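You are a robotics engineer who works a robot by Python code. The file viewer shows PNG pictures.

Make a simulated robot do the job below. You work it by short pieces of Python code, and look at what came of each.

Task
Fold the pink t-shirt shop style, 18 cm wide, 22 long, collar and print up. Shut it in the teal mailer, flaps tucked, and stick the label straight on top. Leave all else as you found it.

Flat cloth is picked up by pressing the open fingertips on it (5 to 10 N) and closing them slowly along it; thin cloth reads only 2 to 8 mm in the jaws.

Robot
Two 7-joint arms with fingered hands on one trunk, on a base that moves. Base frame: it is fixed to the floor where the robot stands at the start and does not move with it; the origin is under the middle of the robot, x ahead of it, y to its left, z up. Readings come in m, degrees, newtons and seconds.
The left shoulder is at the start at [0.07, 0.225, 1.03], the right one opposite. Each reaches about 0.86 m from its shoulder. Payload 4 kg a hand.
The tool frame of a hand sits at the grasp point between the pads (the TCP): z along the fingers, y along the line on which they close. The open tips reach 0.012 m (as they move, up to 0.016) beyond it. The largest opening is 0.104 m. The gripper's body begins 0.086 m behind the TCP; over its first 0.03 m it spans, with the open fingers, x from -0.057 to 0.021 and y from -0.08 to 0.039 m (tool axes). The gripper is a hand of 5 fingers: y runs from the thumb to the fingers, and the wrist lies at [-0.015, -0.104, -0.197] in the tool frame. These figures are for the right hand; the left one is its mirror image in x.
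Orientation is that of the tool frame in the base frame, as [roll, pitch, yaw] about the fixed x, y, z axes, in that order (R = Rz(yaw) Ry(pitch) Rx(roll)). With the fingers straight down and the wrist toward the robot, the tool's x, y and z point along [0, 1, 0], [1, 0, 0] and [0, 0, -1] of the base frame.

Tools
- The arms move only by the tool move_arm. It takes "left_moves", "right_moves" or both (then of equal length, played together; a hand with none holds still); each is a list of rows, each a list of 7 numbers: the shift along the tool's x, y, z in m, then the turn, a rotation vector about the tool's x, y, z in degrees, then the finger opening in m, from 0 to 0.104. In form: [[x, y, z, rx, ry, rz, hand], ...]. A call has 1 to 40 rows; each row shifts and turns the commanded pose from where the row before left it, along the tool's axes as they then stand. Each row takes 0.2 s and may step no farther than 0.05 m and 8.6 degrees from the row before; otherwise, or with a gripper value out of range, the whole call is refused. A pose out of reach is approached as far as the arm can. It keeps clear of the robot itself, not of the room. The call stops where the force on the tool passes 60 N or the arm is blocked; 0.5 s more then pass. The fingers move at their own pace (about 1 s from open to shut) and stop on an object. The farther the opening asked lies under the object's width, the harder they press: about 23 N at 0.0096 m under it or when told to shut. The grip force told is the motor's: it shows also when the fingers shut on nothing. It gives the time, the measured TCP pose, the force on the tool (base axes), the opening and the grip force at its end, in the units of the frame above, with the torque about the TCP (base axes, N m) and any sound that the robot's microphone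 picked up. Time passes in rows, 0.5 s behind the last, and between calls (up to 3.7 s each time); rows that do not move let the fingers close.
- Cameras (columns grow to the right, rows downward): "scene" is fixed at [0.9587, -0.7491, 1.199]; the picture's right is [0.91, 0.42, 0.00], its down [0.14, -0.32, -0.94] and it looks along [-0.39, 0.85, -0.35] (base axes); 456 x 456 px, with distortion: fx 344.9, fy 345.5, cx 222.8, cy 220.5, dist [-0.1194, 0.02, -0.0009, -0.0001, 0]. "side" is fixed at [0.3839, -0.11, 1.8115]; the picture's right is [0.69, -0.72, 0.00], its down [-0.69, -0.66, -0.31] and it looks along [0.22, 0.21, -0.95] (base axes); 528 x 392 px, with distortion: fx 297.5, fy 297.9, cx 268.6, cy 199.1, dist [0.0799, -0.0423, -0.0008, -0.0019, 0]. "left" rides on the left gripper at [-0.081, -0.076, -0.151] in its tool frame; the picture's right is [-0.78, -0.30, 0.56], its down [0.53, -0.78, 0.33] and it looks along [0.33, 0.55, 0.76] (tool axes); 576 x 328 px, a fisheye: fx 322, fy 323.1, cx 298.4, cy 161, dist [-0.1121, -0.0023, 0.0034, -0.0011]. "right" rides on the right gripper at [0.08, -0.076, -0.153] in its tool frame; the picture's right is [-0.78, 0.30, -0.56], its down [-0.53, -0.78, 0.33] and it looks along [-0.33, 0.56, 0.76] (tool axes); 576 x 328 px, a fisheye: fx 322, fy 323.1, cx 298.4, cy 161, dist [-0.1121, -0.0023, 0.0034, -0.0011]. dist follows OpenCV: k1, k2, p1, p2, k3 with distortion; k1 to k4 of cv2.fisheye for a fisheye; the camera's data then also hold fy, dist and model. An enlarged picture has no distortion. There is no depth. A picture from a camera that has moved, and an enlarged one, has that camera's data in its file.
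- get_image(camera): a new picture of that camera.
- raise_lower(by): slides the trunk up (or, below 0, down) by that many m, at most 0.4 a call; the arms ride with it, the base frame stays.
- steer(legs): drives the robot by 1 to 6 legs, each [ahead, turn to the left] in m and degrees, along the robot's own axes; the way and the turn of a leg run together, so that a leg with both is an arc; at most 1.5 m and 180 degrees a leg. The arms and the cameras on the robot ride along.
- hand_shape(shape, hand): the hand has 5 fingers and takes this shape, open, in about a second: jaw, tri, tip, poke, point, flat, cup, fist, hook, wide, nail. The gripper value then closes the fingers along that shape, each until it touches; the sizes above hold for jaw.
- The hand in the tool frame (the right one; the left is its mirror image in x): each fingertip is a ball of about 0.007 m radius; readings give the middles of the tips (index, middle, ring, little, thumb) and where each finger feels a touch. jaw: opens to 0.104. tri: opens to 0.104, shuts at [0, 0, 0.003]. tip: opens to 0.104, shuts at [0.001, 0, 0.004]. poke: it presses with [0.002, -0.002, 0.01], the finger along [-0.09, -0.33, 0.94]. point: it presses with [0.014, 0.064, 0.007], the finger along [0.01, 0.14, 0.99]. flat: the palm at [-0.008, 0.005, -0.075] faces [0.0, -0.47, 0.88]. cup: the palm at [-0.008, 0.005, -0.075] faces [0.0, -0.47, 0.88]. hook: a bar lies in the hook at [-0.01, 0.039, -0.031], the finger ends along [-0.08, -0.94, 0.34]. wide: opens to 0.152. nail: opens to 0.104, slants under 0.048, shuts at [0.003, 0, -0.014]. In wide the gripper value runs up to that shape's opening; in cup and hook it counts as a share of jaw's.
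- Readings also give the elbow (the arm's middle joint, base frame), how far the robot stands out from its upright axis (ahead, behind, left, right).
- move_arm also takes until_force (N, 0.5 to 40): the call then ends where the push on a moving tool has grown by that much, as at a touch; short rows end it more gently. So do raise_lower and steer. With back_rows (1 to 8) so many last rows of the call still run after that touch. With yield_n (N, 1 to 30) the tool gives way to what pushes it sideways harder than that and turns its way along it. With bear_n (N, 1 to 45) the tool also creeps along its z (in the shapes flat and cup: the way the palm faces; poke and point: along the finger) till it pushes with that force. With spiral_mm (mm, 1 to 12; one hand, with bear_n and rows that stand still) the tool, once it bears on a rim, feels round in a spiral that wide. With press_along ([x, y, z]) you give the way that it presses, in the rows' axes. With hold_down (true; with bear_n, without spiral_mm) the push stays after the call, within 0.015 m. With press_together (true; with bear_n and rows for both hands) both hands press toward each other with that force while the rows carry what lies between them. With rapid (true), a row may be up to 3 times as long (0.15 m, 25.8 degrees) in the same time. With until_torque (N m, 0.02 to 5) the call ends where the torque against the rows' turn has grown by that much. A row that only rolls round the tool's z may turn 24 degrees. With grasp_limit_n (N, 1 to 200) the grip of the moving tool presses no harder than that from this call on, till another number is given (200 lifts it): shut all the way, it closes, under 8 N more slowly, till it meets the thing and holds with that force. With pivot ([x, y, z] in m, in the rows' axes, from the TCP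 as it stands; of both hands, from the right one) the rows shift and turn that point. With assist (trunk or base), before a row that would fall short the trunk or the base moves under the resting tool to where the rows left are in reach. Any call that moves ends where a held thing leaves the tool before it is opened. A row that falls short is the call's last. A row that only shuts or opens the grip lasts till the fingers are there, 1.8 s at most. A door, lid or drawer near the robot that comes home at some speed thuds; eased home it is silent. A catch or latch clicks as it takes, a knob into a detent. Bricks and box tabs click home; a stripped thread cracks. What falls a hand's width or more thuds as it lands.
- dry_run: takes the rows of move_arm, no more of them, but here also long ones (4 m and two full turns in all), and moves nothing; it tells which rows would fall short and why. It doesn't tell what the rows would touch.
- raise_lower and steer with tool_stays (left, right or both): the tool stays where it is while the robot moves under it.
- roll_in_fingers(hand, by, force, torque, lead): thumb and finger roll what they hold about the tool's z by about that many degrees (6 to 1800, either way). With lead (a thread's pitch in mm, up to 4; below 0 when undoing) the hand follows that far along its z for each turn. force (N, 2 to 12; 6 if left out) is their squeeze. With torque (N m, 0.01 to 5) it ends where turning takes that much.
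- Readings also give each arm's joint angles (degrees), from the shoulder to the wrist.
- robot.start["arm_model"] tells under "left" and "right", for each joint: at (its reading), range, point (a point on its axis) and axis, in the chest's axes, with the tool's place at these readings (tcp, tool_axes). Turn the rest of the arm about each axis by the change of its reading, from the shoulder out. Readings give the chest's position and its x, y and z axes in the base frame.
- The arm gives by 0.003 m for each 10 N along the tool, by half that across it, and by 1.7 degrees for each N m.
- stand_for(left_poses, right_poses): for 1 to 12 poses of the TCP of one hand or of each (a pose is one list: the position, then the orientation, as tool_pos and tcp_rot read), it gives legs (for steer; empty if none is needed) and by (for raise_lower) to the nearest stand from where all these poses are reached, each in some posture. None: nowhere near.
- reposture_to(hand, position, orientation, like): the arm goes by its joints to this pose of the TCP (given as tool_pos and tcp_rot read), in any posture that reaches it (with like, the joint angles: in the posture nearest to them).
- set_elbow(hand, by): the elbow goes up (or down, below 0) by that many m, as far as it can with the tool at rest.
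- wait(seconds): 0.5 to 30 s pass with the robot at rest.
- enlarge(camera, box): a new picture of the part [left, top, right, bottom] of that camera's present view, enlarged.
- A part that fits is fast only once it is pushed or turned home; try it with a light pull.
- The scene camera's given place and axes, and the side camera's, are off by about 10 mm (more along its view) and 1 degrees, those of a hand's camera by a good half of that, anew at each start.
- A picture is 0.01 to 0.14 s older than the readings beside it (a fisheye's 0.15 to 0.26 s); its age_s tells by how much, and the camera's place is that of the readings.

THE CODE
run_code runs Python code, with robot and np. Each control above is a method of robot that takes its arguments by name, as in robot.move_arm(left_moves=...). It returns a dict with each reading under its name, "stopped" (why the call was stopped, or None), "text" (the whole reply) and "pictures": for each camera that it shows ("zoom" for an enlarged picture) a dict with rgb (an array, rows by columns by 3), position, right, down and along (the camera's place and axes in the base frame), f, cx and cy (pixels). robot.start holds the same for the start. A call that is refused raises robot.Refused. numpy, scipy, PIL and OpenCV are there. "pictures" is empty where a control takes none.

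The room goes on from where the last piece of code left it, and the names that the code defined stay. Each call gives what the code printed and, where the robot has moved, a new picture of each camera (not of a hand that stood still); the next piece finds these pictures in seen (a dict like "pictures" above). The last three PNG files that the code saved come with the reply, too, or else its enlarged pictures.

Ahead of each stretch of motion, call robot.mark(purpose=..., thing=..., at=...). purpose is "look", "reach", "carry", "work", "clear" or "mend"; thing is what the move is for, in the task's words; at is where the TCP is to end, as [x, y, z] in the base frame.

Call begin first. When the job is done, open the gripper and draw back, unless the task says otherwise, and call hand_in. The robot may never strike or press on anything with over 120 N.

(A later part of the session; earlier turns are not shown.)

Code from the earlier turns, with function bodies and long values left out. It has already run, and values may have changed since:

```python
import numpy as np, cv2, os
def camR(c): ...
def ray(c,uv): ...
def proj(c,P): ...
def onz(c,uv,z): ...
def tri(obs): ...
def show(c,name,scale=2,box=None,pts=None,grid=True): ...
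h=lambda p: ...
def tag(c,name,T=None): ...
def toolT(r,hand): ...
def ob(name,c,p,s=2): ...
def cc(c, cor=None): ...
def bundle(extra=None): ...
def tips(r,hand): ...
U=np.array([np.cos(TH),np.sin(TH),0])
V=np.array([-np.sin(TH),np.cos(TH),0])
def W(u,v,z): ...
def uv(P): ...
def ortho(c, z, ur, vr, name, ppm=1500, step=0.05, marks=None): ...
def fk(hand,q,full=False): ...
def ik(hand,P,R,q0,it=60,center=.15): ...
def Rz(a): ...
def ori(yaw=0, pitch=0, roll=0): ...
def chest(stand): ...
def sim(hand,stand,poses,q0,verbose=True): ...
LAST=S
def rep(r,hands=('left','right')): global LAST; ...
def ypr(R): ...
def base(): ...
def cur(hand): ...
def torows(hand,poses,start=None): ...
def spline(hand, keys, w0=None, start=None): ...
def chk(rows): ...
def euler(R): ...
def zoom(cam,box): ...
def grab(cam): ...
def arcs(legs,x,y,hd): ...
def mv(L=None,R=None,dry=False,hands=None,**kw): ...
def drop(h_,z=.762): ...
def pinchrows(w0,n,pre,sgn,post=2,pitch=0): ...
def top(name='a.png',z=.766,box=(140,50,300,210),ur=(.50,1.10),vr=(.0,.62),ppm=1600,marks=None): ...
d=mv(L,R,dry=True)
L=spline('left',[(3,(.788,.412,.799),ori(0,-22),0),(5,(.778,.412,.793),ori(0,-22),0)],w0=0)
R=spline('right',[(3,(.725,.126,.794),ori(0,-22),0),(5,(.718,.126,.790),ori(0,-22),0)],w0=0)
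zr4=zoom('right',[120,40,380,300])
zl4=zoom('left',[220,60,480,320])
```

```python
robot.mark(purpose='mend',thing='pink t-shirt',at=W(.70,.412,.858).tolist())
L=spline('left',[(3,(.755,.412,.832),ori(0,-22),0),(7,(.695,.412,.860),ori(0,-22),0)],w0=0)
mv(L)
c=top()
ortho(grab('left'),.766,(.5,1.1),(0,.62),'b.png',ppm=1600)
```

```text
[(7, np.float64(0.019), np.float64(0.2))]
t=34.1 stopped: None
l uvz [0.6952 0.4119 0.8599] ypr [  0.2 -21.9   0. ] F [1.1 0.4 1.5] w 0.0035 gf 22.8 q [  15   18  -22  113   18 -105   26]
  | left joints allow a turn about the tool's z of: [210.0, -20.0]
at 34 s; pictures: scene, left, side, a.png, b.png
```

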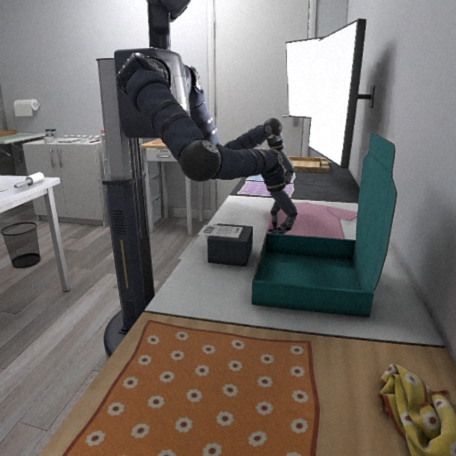

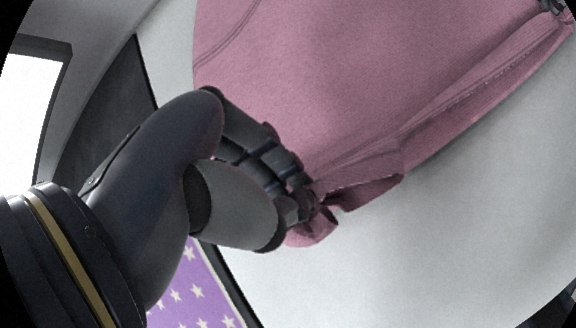

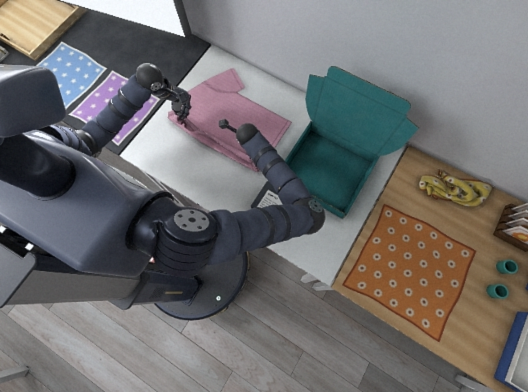

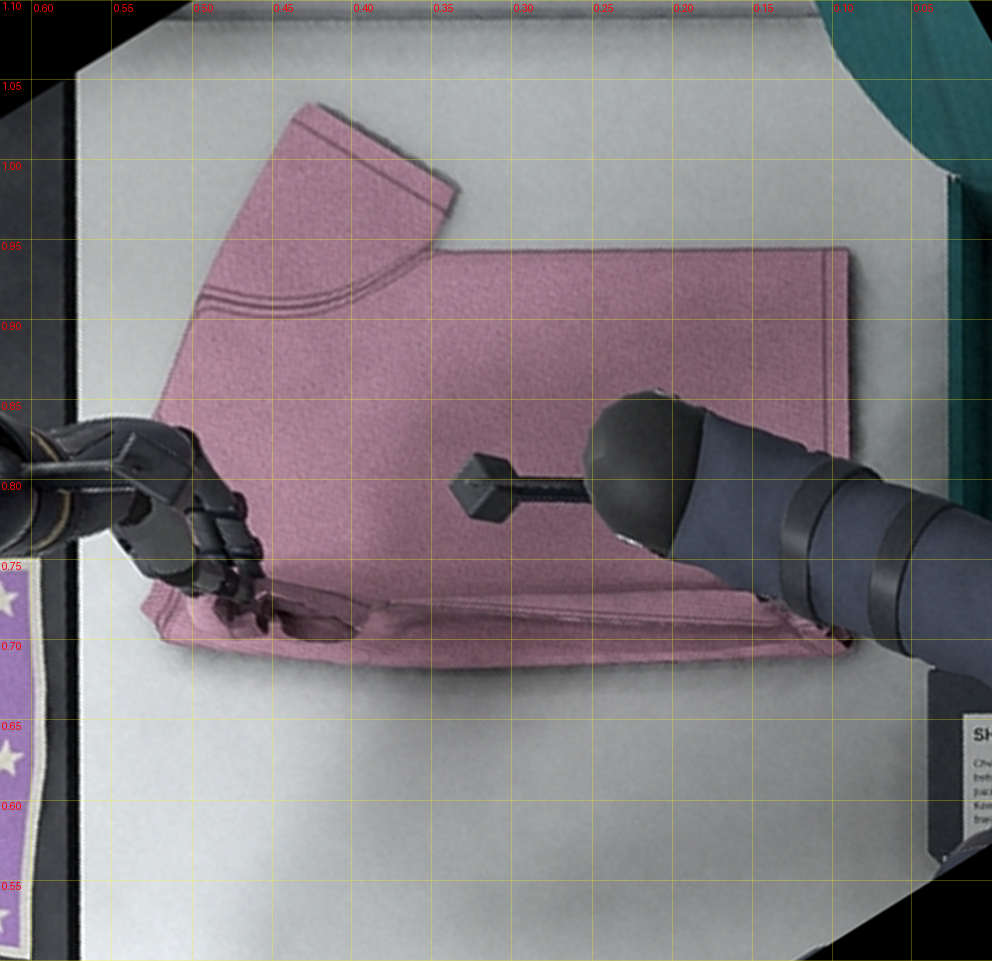

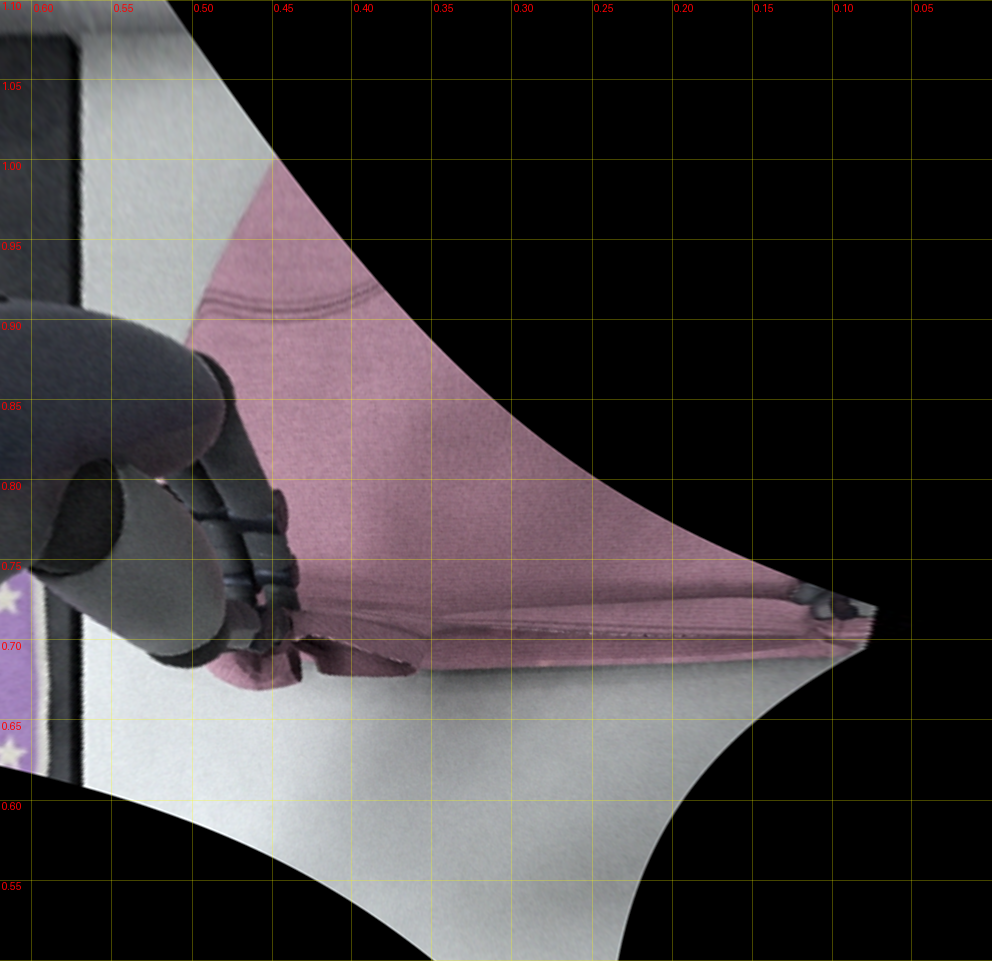

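```python
robot.mark(purpose='work',thing='pink t-shirt',at=W(.775,.42,.79).tolist())
L=spline('left',[(3,(.705,.422,.832),ori(0,-22),0),(6,(.745,.422,.806),ori(0,-22),0),(9,(.776,.420,.790),ori(0,-22),0)],w0=0)
mv(L)
c=top()
zl4=zoom('left',[220,60,480,320]);show(zl4,'c.png',1.5)
```

```text
[(9, np.float64(0.018), np.float64(0.1))]
t=36.4 stopped: None
l uvz [0.7757 0.4197 0.7905] ypr [  0.1 -22.1  -0.1] F [0.3 1.5 1.1] w 0.0035 gf 23.3 q [ 23  15 -23  88  17 -89  20]
  | left joints allow a turn about the tool's z of: [100.0, -90.0]
at 36 s; pictures: scene, left, side, a.png, c.png
```

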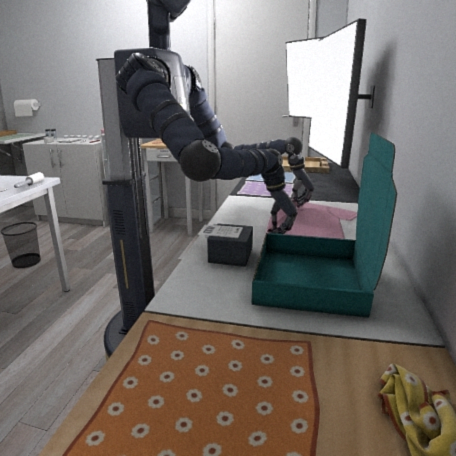

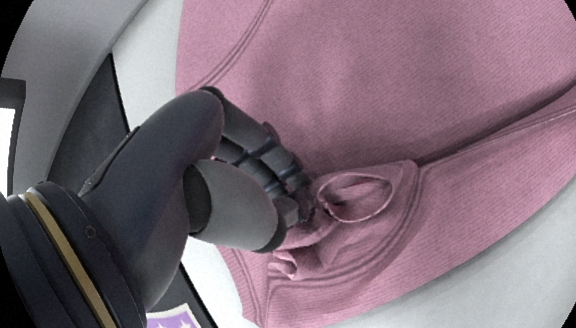

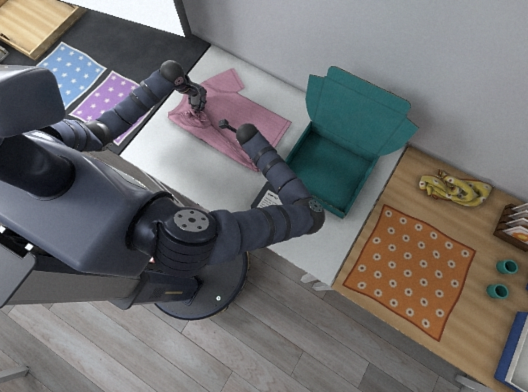

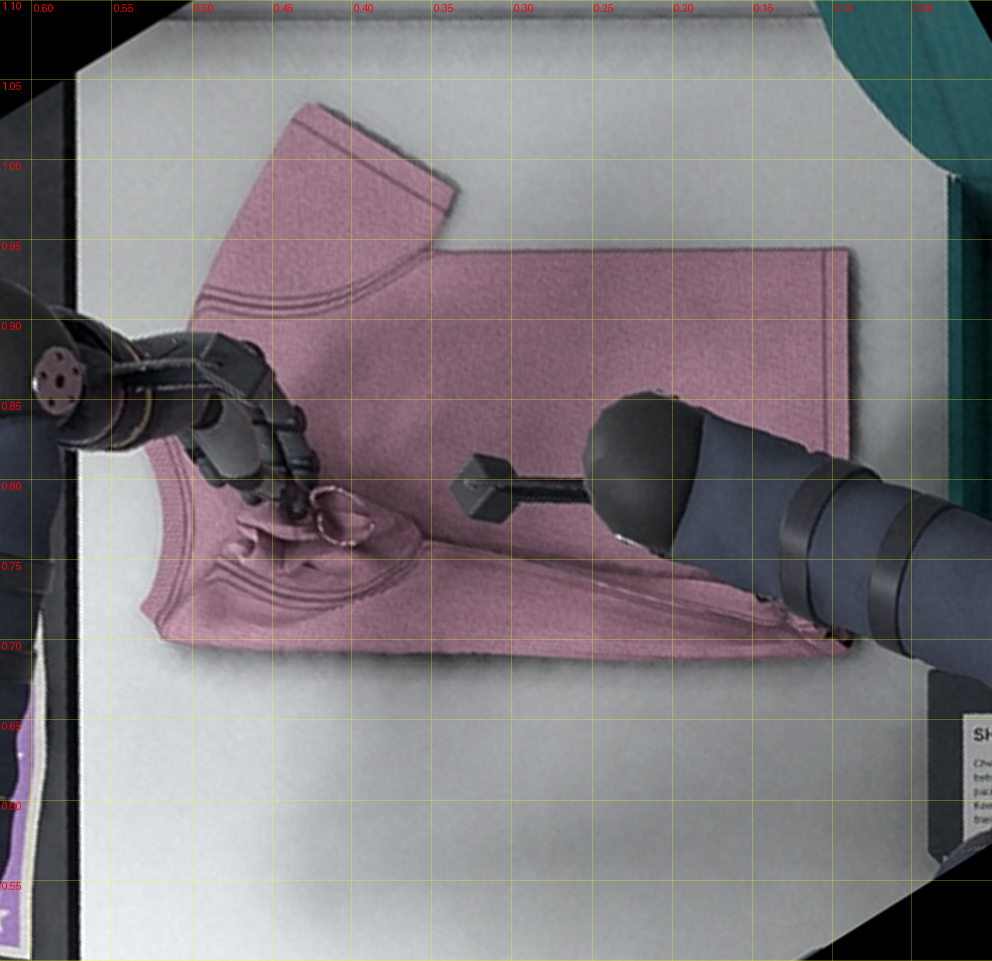

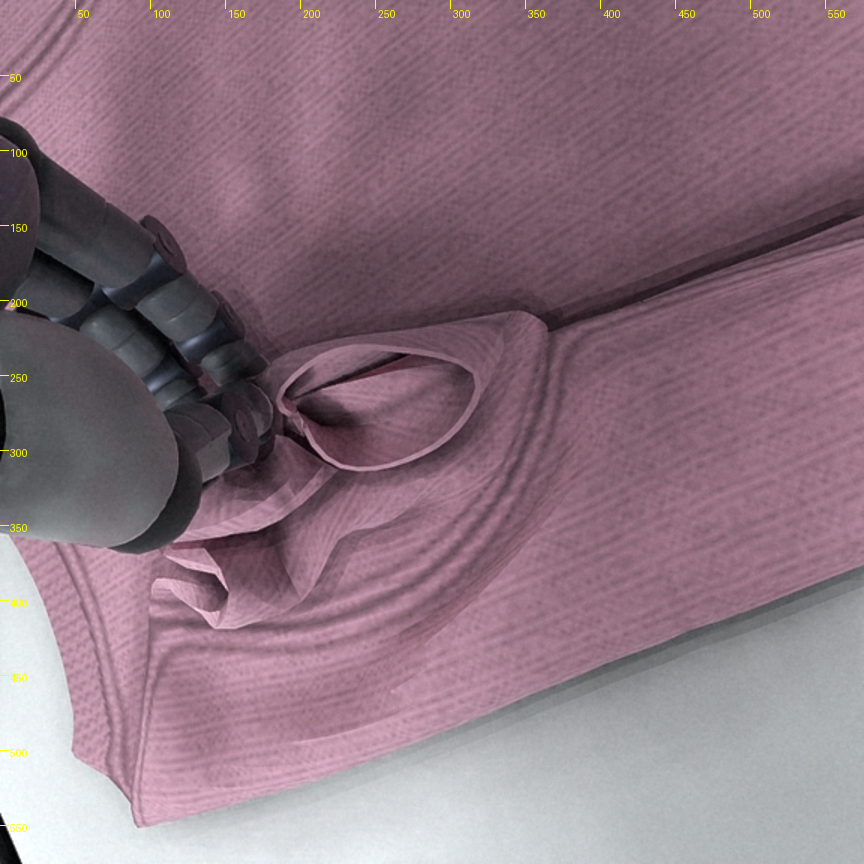

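```python
robot.mark(purpose='clear',thing='pink t-shirt',at=W(.89,.415,.83).tolist())
L=spline('left',[(3,(.786,.419,.789),ori(0,-12),.02),(7,(.825,.415,.787),ori(0,0),.024),(10,(.860,.413,.790),ori(0,2),.024),(13,(.90,.412,.83),ori(0,2),.024)],w0=0)
R=spline('right',[(3,(.728,.126,.788),ori(0,-12),.02),(7,(.760,.124,.786),ori(0,0),.024),(10,(.792,.124,.789),ori(0,2),.024),(13,(.83,.124,.83),ori(0,2),.024)],w0=0)
d=mv(L,R,dry=True)
if 'every row' in d['text']:
    mv(L,R)
    c=top()
    a=zoom('scene',[230,180,370,260]);show(a,'b.png',2)
```

```text
[(13, np.float64(0.023), np.float64(3.6)), (13, np.float64(0.023), np.float64(3.6))]
every row is in reach
left fingertips at the last pose, as now bent (base frame): [[0.812, 0.584, 0.826], [0.802, 0.598, 0.828], [0.798, 0.613, 0.83], [0.795, 0.629, 0.842], [0.8, 0.585, 0.831]]
right fingertips at the last pose, as now bent (base frame): [[0.795, 0.293, 0.826], [0.799, 0.278, 0.825], [0.794, 0.263, 0.83], [0.799, 0.247, 0.842], [0.788, 0.285, 0.83]]
[(13, np.float64(0.023), np.float64(3.6)), (13, np.float64(0.023), np.float64(3.6))]
t=39.5 stopped: None
l uvz [0.9008 0.4119 0.8294] ypr [-0.3  1.8  0.3] F [-0.6  0.5  0.1] w 0.0246 gf 0.0 q [ 29  12 -24  80   9 -66  20]
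r uvz [0.8301 0.1232 0.8296] ypr [-0.1  1.5  0.3] F [-0.5 -1.1  0.2] w 0.0246 gf 0.0 q [ 50  34 -77  98  19 -69  74]
  | left joints allow a turn about the tool's z of: [90.0, -100.0]
  | right joints allow a turn about the tool's z of: [140.0, -60.0]
at 39 s; pictures: scene, right, left, side, a.png, b.png
```

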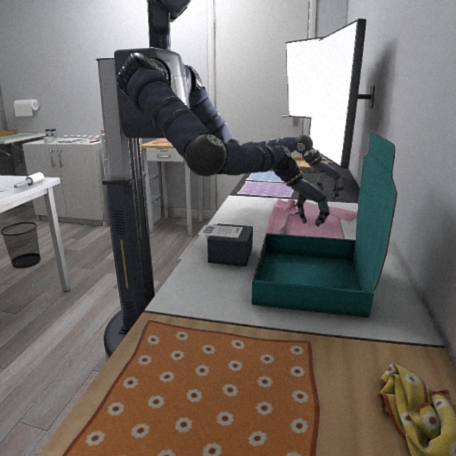

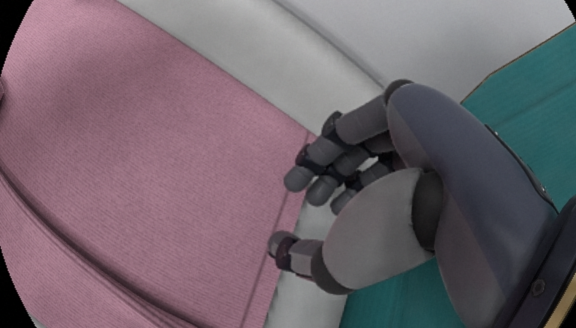

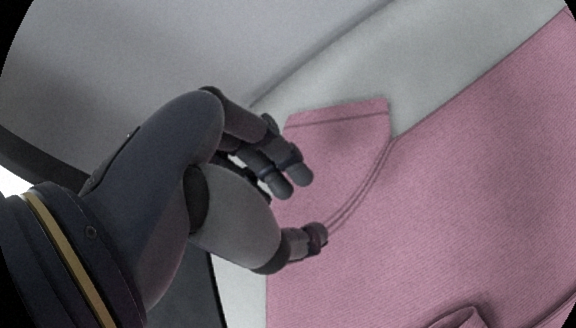

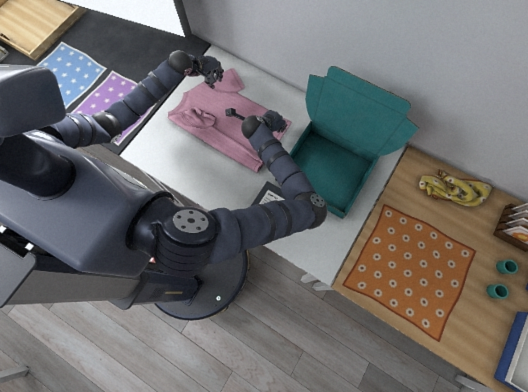

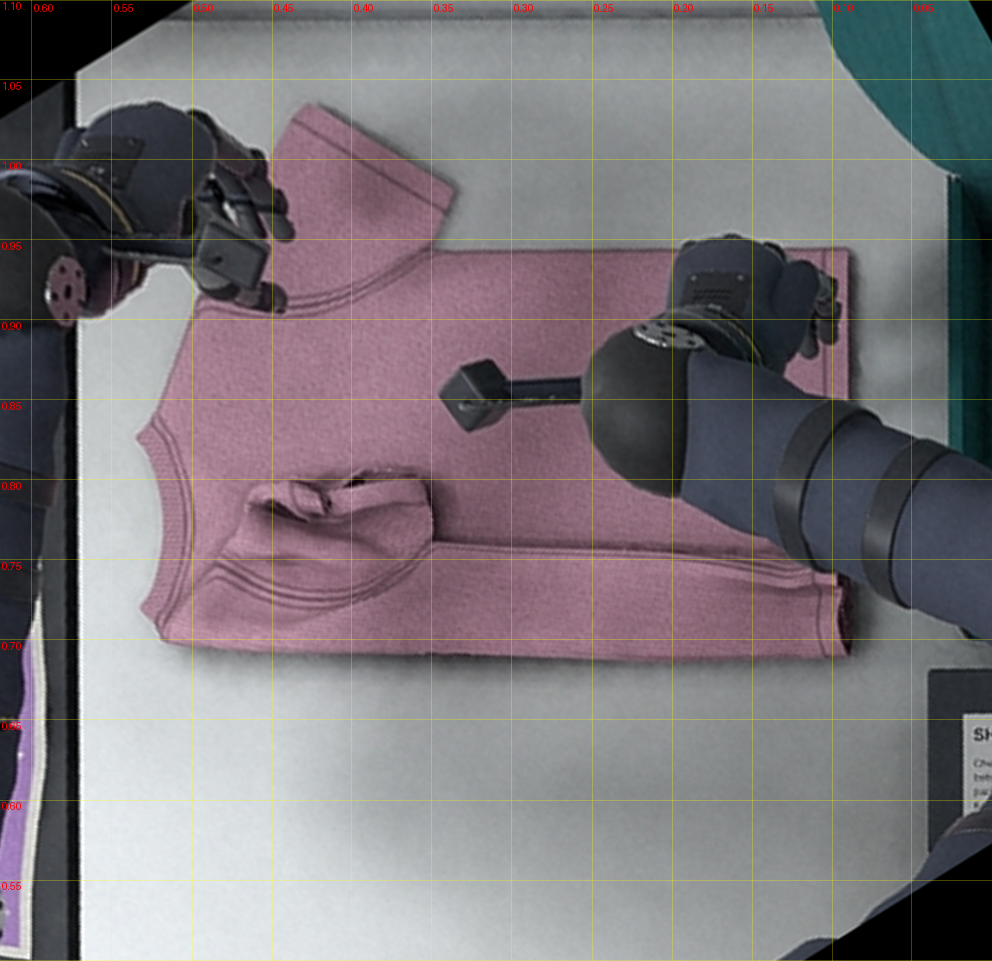

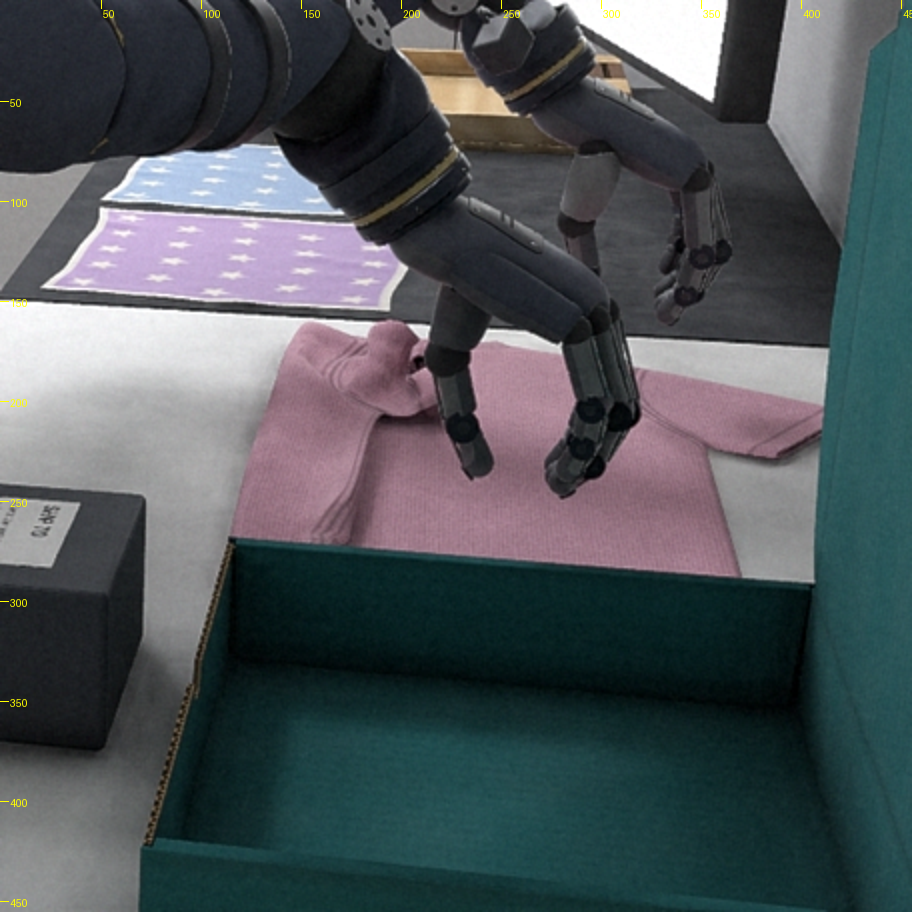

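```python
a=zoom('side',[180,95,230,140]);show(a,'a.png',2)
b=zoom('left',[380,250,560,328]);show(b,'b.png',1.6)
c=zoom('right',[0,40,120,200]);show(c,'c.png',1.6)
```

```text
at 39 s; pictures: a.png, b.png, c.png
```

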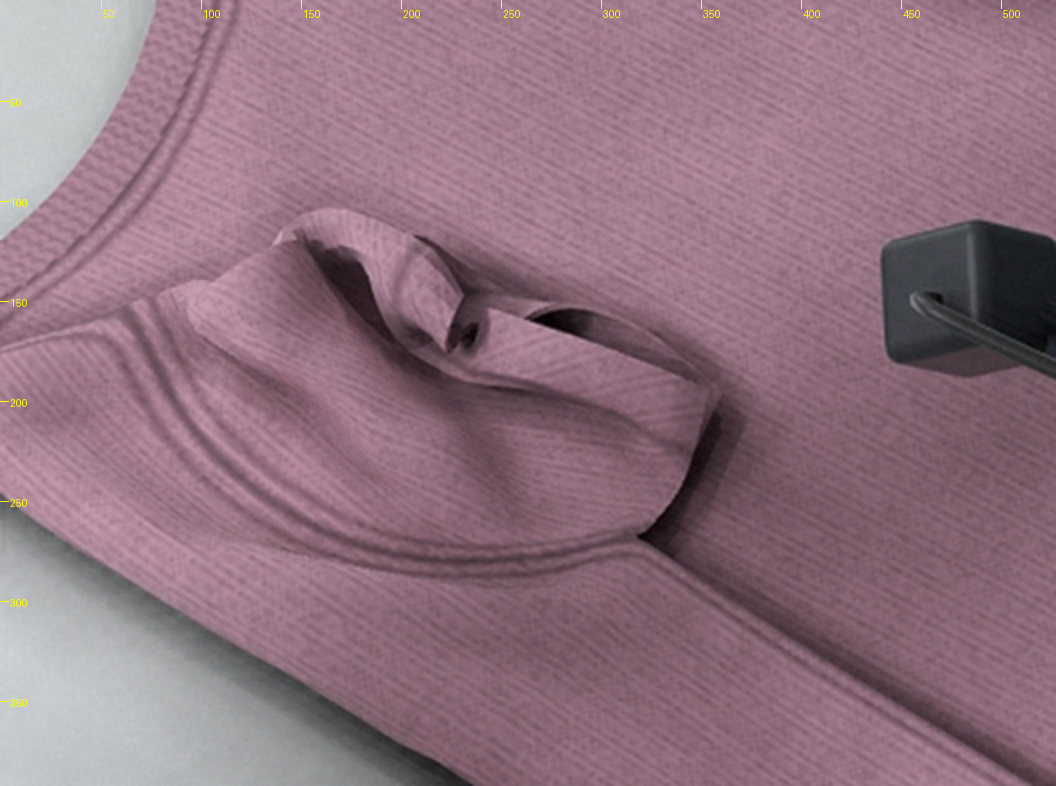

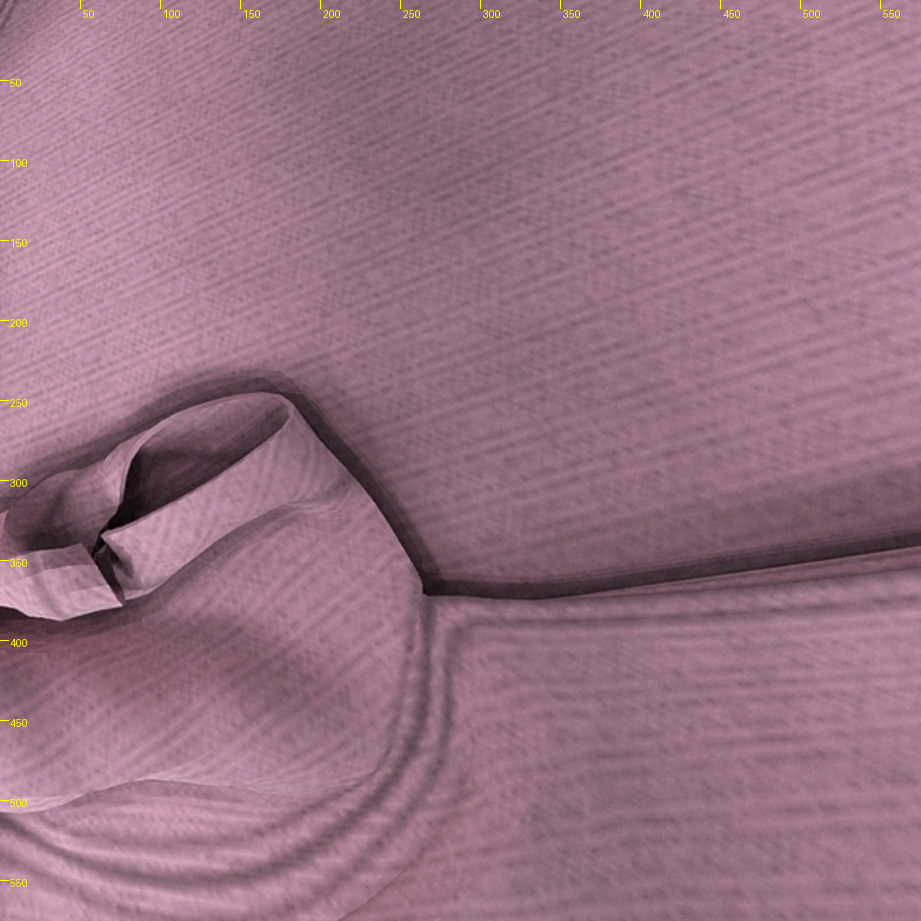

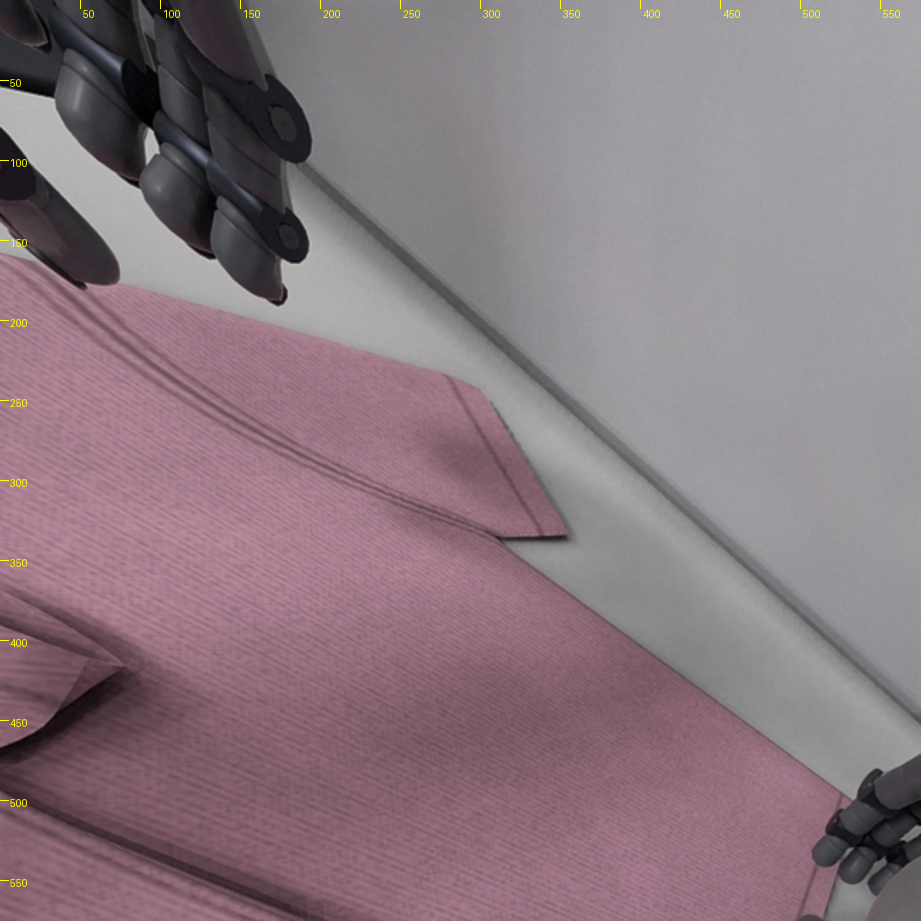

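```python
sa=a; sc=zoom('scene',[265,190,315,230]); show(sc,'a.png',2)
def onv(c,p,v):
    k=cc(c); d=ray(k,p); t=(v-k['position']@V)/(d@V); return uv(k['position']+d*t[:,None])
def onu(c,p,u):
    k=cc(c); d=ray(k,p); t=(u-k['position']@U)/(d@U); return uv(k['position']+d*t[:,None])
def onZ(c,p,z): return uv(onz(cc(c),p,z))
def h2(*p,s=2): return [((x+.5)/s-.5,(y+.5)/s-.5) for x,y in p]
for z in(.775,.79): print(onZ(sa,h2((330,210),(445,350),(465,295),(720,395),(638,535),(275,243)),z))
print(uv(tri([(cc(sa),h2((445,350))[0]),(cc(b),h2((122,604),s=1.6)[0])])[0]), uv(tri([(cc(sa),h2((638,535))[0]),(cc(b),h2((424,593),s=1.6)[0])])[0]))
```

```text
[[0.7905 0.4548 0.775 ]
 [0.7744 0.4106 0.775 ]
 [0.7886 0.4152 0.775 ]
 [0.7978 0.3507 0.775 ]
 [0.7586 0.3457 0.775 ]
 [0.7768 0.4603 0.775 ]]
[[0.7841 0.4456 0.79  ]
 [0.7683 0.402  0.79  ]
 [0.7822 0.4066 0.79  ]
 [0.7913 0.343  0.79  ]
 [0.7527 0.338  0.79  ]
 [0.7706 0.451  0.79  ]]
[0.772  0.4076 0.781 ] [0.7607 0.3488 0.7693]
at 39 s; pictures: a.png
```

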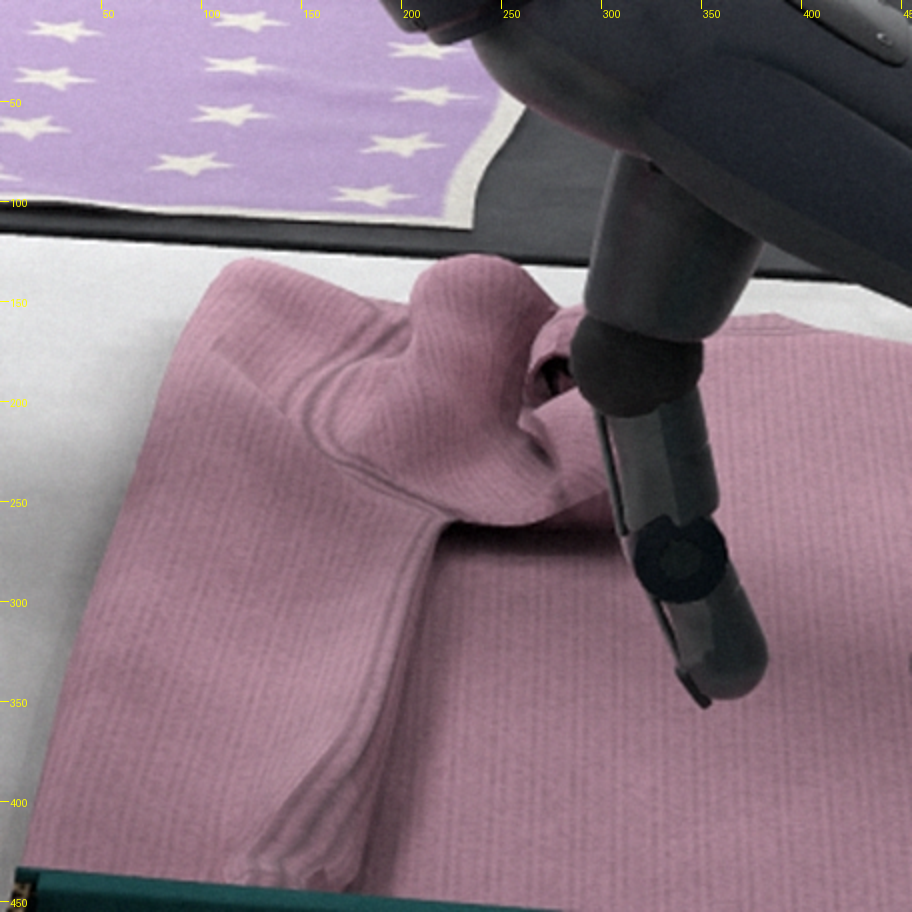

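```python
print(onv(sc,h2((470,255),(412,300),(545,300)),.465), onv(sc,h2((560,312),(530,360)),.44), onv(sc,h2((240,260)),.515), onv(sc,h2((445,522)),.349))
```

```text
[[0.7566 0.465  0.7947]
 [0.7442 0.465  0.7831]
 [0.7741 0.465  0.785 ]] [[0.7779 0.44   0.79  ]
 [0.772  0.44   0.7783]] [[0.7015 0.515  0.7754]] [[0.7579 0.349  0.7694]]
at 39 s; pictures: none, as the robot has not moved
```

```python
robot.mark(purpose='mend',thing='pink t-shirt',at=W(.782,.43,.78).tolist())
def spread(u0,v0,z0,w0,w1,n,pitch,sgn=1,yaw=0):
    out=[];R_=ori(yaw,pitch); y=uv(R_[:,1])
    for i in range(1,n+1):
        w=w0+(w1-w0)*i/n; out.append((np.array([u0,v0,z0])+sgn*y*(w-w0)/2,R_,w))
    return out
L=spline('left',[(5,(.77,.428,.825),ori(0,4),.01),(8,(.732,.432,.795),ori(0,4),.008),(11,(.730,.432,.777),ori(0,4),.008)],w0=.024)+spread(.730,.432,.777,.008,.104,12,4)
R=spline('right',[(5,(.74,.124,.82),ori(0,4),.01),(8,(.712,.124,.795),ori(0,4),.008),(11,(.710,.124,.777),ori(0,4),.008)],w0=.024)+spread(.710,.124,.777,.008,.064,12,4)
d=mv(L,R,dry=True)
if 'every row' in d['text']:
    mv(L,R)
    zr4=zoom('right',[120,40,380,300]); zl4=zoom('left',[220,60,480,320])
    c=top();show(zr4,'b.png',1.5);show(zl4,'c.png',1.5)
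    for h_ in('left','right'): print(h_,uv(tips(LAST,h_)))
```

```text
[(23, np.float64(0.033), np.float64(0.7)), (23, np.float64(0.022), np.float64(0.8))]
every row is in reach
left fingertips at the last pose, as now bent (base frame): [[0.694, 0.578, 0.777], [0.691, 0.594, 0.777], [0.687, 0.61, 0.781], [0.686, 0.626, 0.794], [0.655, 0.576, 0.776]]
right fingertips at the last pose, as now bent (base frame): [[0.715, 0.281, 0.776], [0.718, 0.264, 0.776], [0.722, 0.248, 0.78], [0.725, 0.233, 0.792], [0.678, 0.267, 0.774]]
[(23, np.float64(0.033), np.float64(0.7)), (23, np.float64(0.022), np.float64(0.8))]
t=44.5 stopped: None
l uvz [0.7778 0.4312 0.7797] ypr [ 0.3  4.2 -0.2] F [-1.   1.4 -0.3] w 0.0995 gf 0.0 q [  6  20 -22 101   4 -61  26]
r uvz [0.7373 0.124  0.7785] ypr [-0.1  4.2 -0.3] F [-1.  -0.1  0. ] w 0.0618 gf 0.0 q [ 39  38 -82 108   2 -73  85]
  | left joints allow a turn about the tool's z of: [210.0, -60.0]
  | right joints allow a turn about the tool's z of: [70.0, -80.0]
left [[0.8366 0.4248 0.7809]
 [0.837  0.4433 0.7799]
 [0.8375 0.4593 0.7827]
 [0.8332 0.4743 0.803 ]
 [0.7196 0.4312 0.7749]]
right [[0.7763 0.13   0.7774]
 [0.7765 0.1129 0.7785]
 [0.7777 0.0954 0.782 ]
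 [0.777  0.0807 0.7935]
 [0.6971 0.1245 0.7722]]
at 44 s; pictures: scene, right, left, side, a.png, b.png, c.png
```

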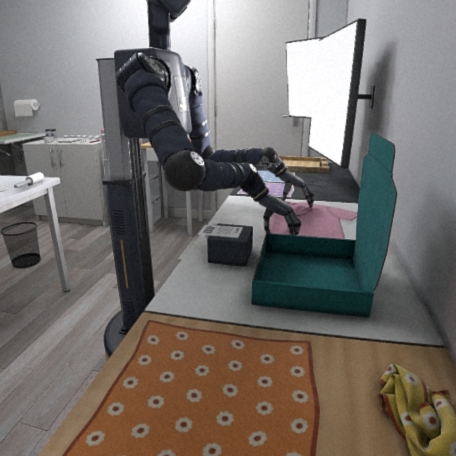

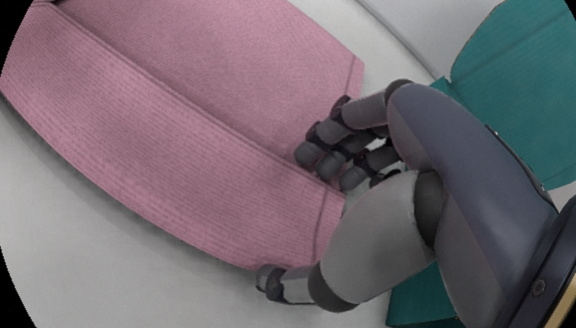

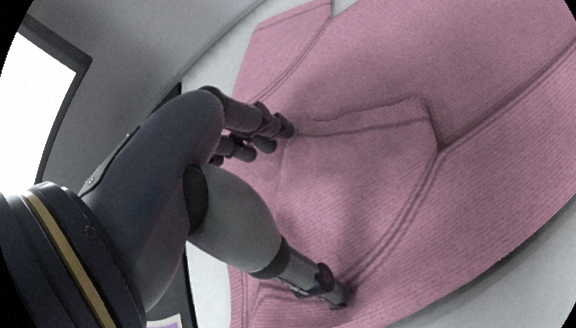

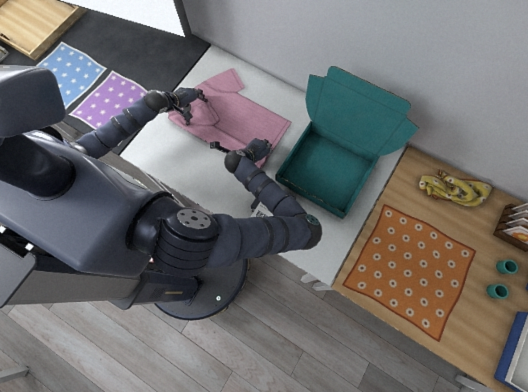

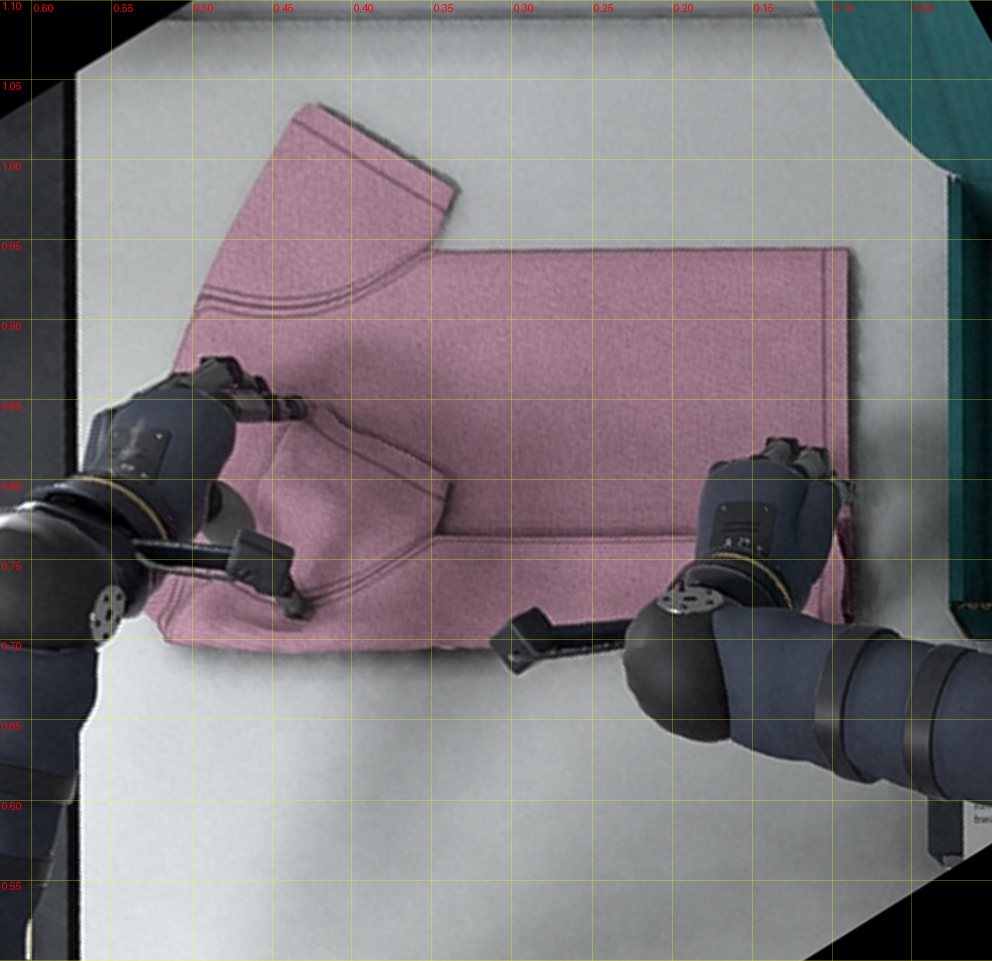

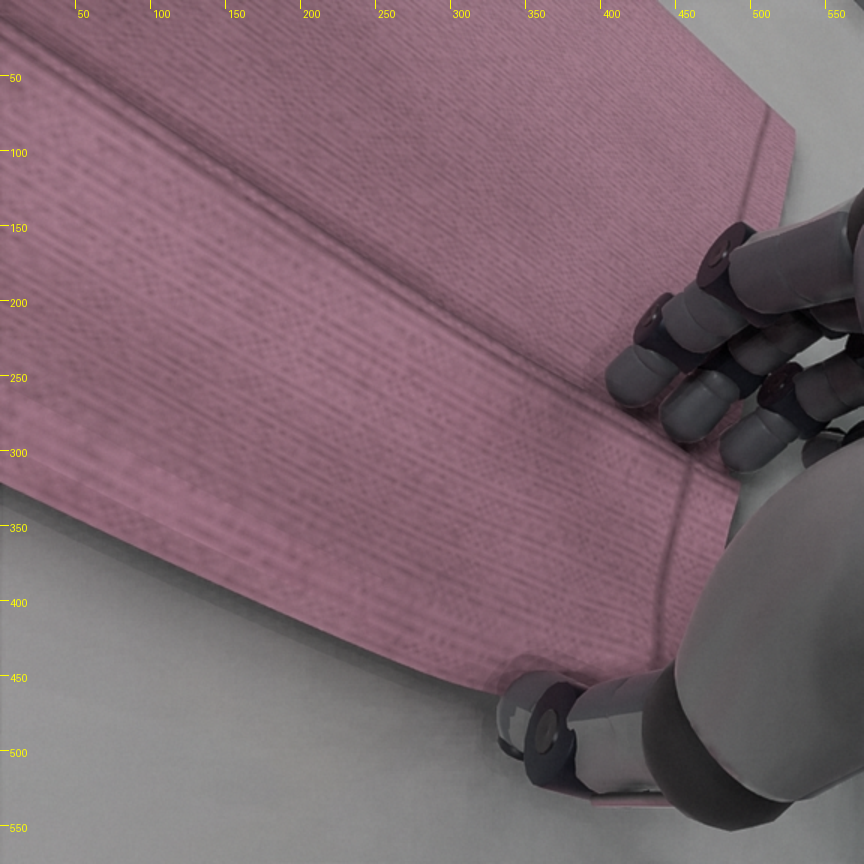

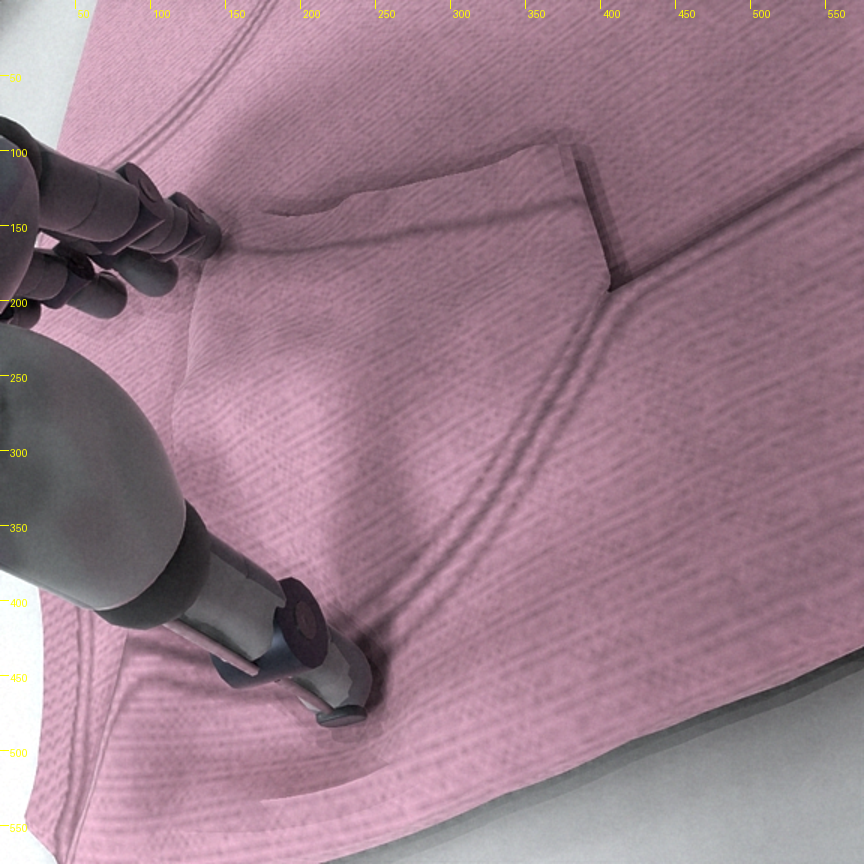

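```python
robot.mark(purpose='reach',thing='pink t-shirt',at=W(1.005,.412,.788).tolist())
L=spline('left',[(2,(.782,.430,.80),ori(0,4),.10),(7,(.89,.418,.825),ori(0,2),.05)],w0=.104)
R=spline('right',[(2,(.741,.125,.80),ori(0,4),.062),(7,(.83,.128,.825),ori(0,2),.035)],w0=.064)
mv(L,R)
c=top()
rep(robot.raise_lower(by=-.11,tool_stays='both'))
L=spline('left',[(4,(.975,.413,.812),ori(0,2),.03),(8,(1.005,.412,.788),ori(0,2),.025)],w0=.05)
R=spline('right',[(4,(.90,.128,.812),ori(0,2),.025),(8,(.921,.128,.788),ori(0,2),.025)],w0=.035)
d=mv(L,R,dry=True)
if 'every row' in d['text']:
    mv(L,R)
    zr4=zoom('right',[220,100,400,300]); zl4=zoom('left',[250,100,430,290])
    show(zr4,'b.png',1.5,pts=proj(cc(zr4),drop('right')));show(zl4,'c.png',1.5,pts=proj(cc(zl4),drop('left')))
    for h_ in('left','right'): print(h_,uv(tips(LAST,h_)))
```

```text
[(7, np.float64(0.034), np.float64(0.6)), (7, np.float64(0.028), np.float64(0.6))]
t=47.1 stopped: None
l uvz [0.8898 0.4181 0.8243] ypr [-0.3  2.4 -0.1] F [0.2 0.9 2.3] w 0.0496 gf 0.0 q [ 27  13 -24  82  10 -65  20]
r uvz [0.8303 0.128  0.8241] ypr [-0.1  2.1  0.1] F [-0.3  0.4 -0.5] w 0.0349 gf 0.1 q [ 50  34 -78  97  18 -68  74]
  | left joints allow a turn about the tool's z of: [100.0, -110.0]
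  | right joints allow a turn about the tool's z of: [140.0, -50.0]
t=49.4 stopped: None
l uvz [0.8905 0.4179 0.8248] ypr [-0.3  2.4 -0.1] F [0.4 0.8 2.8] w 0.0499 gf 0.0 q [ 34  15 -22  93  13 -82  20]
r uvz [0.8307 0.1277 0.8244] ypr [-0.1  2.1  0.1] F [-0.6 -0.2 -0.2] w 0.0349 gf 0.1 q [ 58  36 -73 108  29 -80  71]
[(8, np.float64(0.027), np.float64(0.2)), (8, np.float64(0.023), np.float64(0.1))]
every row is in reach
left fingertips at the last pose, as now bent (base frame): [[0.932, 0.608, 0.785], [0.929, 0.624, 0.785], [0.926, 0.641, 0.788], [0.925, 0.655, 0.801], [0.867, 0.6, 0.784]]
right fingertips at the last pose, as now bent (base frame): [[0.898, 0.323, 0.786], [0.902, 0.307, 0.786], [0.905, 0.29, 0.79], [0.91, 0.276, 0.802], [0.851, 0.307, 0.785]]
[(8, np.float64(0.027), np.float64(0.2)), (8, np.float64(0.023), np.float64(0.1))]
t=52.2 stopped: None
l uvz [1.004  0.4118 0.7878] ypr [0.2 1.8 0.3] F [0.6 2.3 2.1] w 0.0269 gf 0.0 q [ 53   9 -31  53  18 -61  19]
r uvz [0.9201 0.1282 0.7883] ypr [-0.1  2.1  0.1] F [-1.8 -0.   0.6] w 0.0237 gf 0.1 q [ 60  28 -73  84  30 -68  62]
  | left joints allow a turn about the tool's z of: [50.0, -60.0]
  | right joints allow a turn about the tool's z of: [100.0, -110.0]
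left [[1.0236 0.4062 0.7838]
 [1.023  0.4234 0.7853]
 [1.0238 0.4391 0.7881]
 [1.0255 0.4546 0.8008]
 [0.9842 0.4115 0.7842]]
right [[0.9389 0.1337 0.7856]
 [0.9405 0.1173 0.785 ]
 [0.9405 0.0992 0.789 ]
 [0.9426 0.0858 0.8012]
 [0.8999 0.1282 0.7853]]
at 52 s; pictures: scene, right, left, side, a.png, b.png, c.png
```

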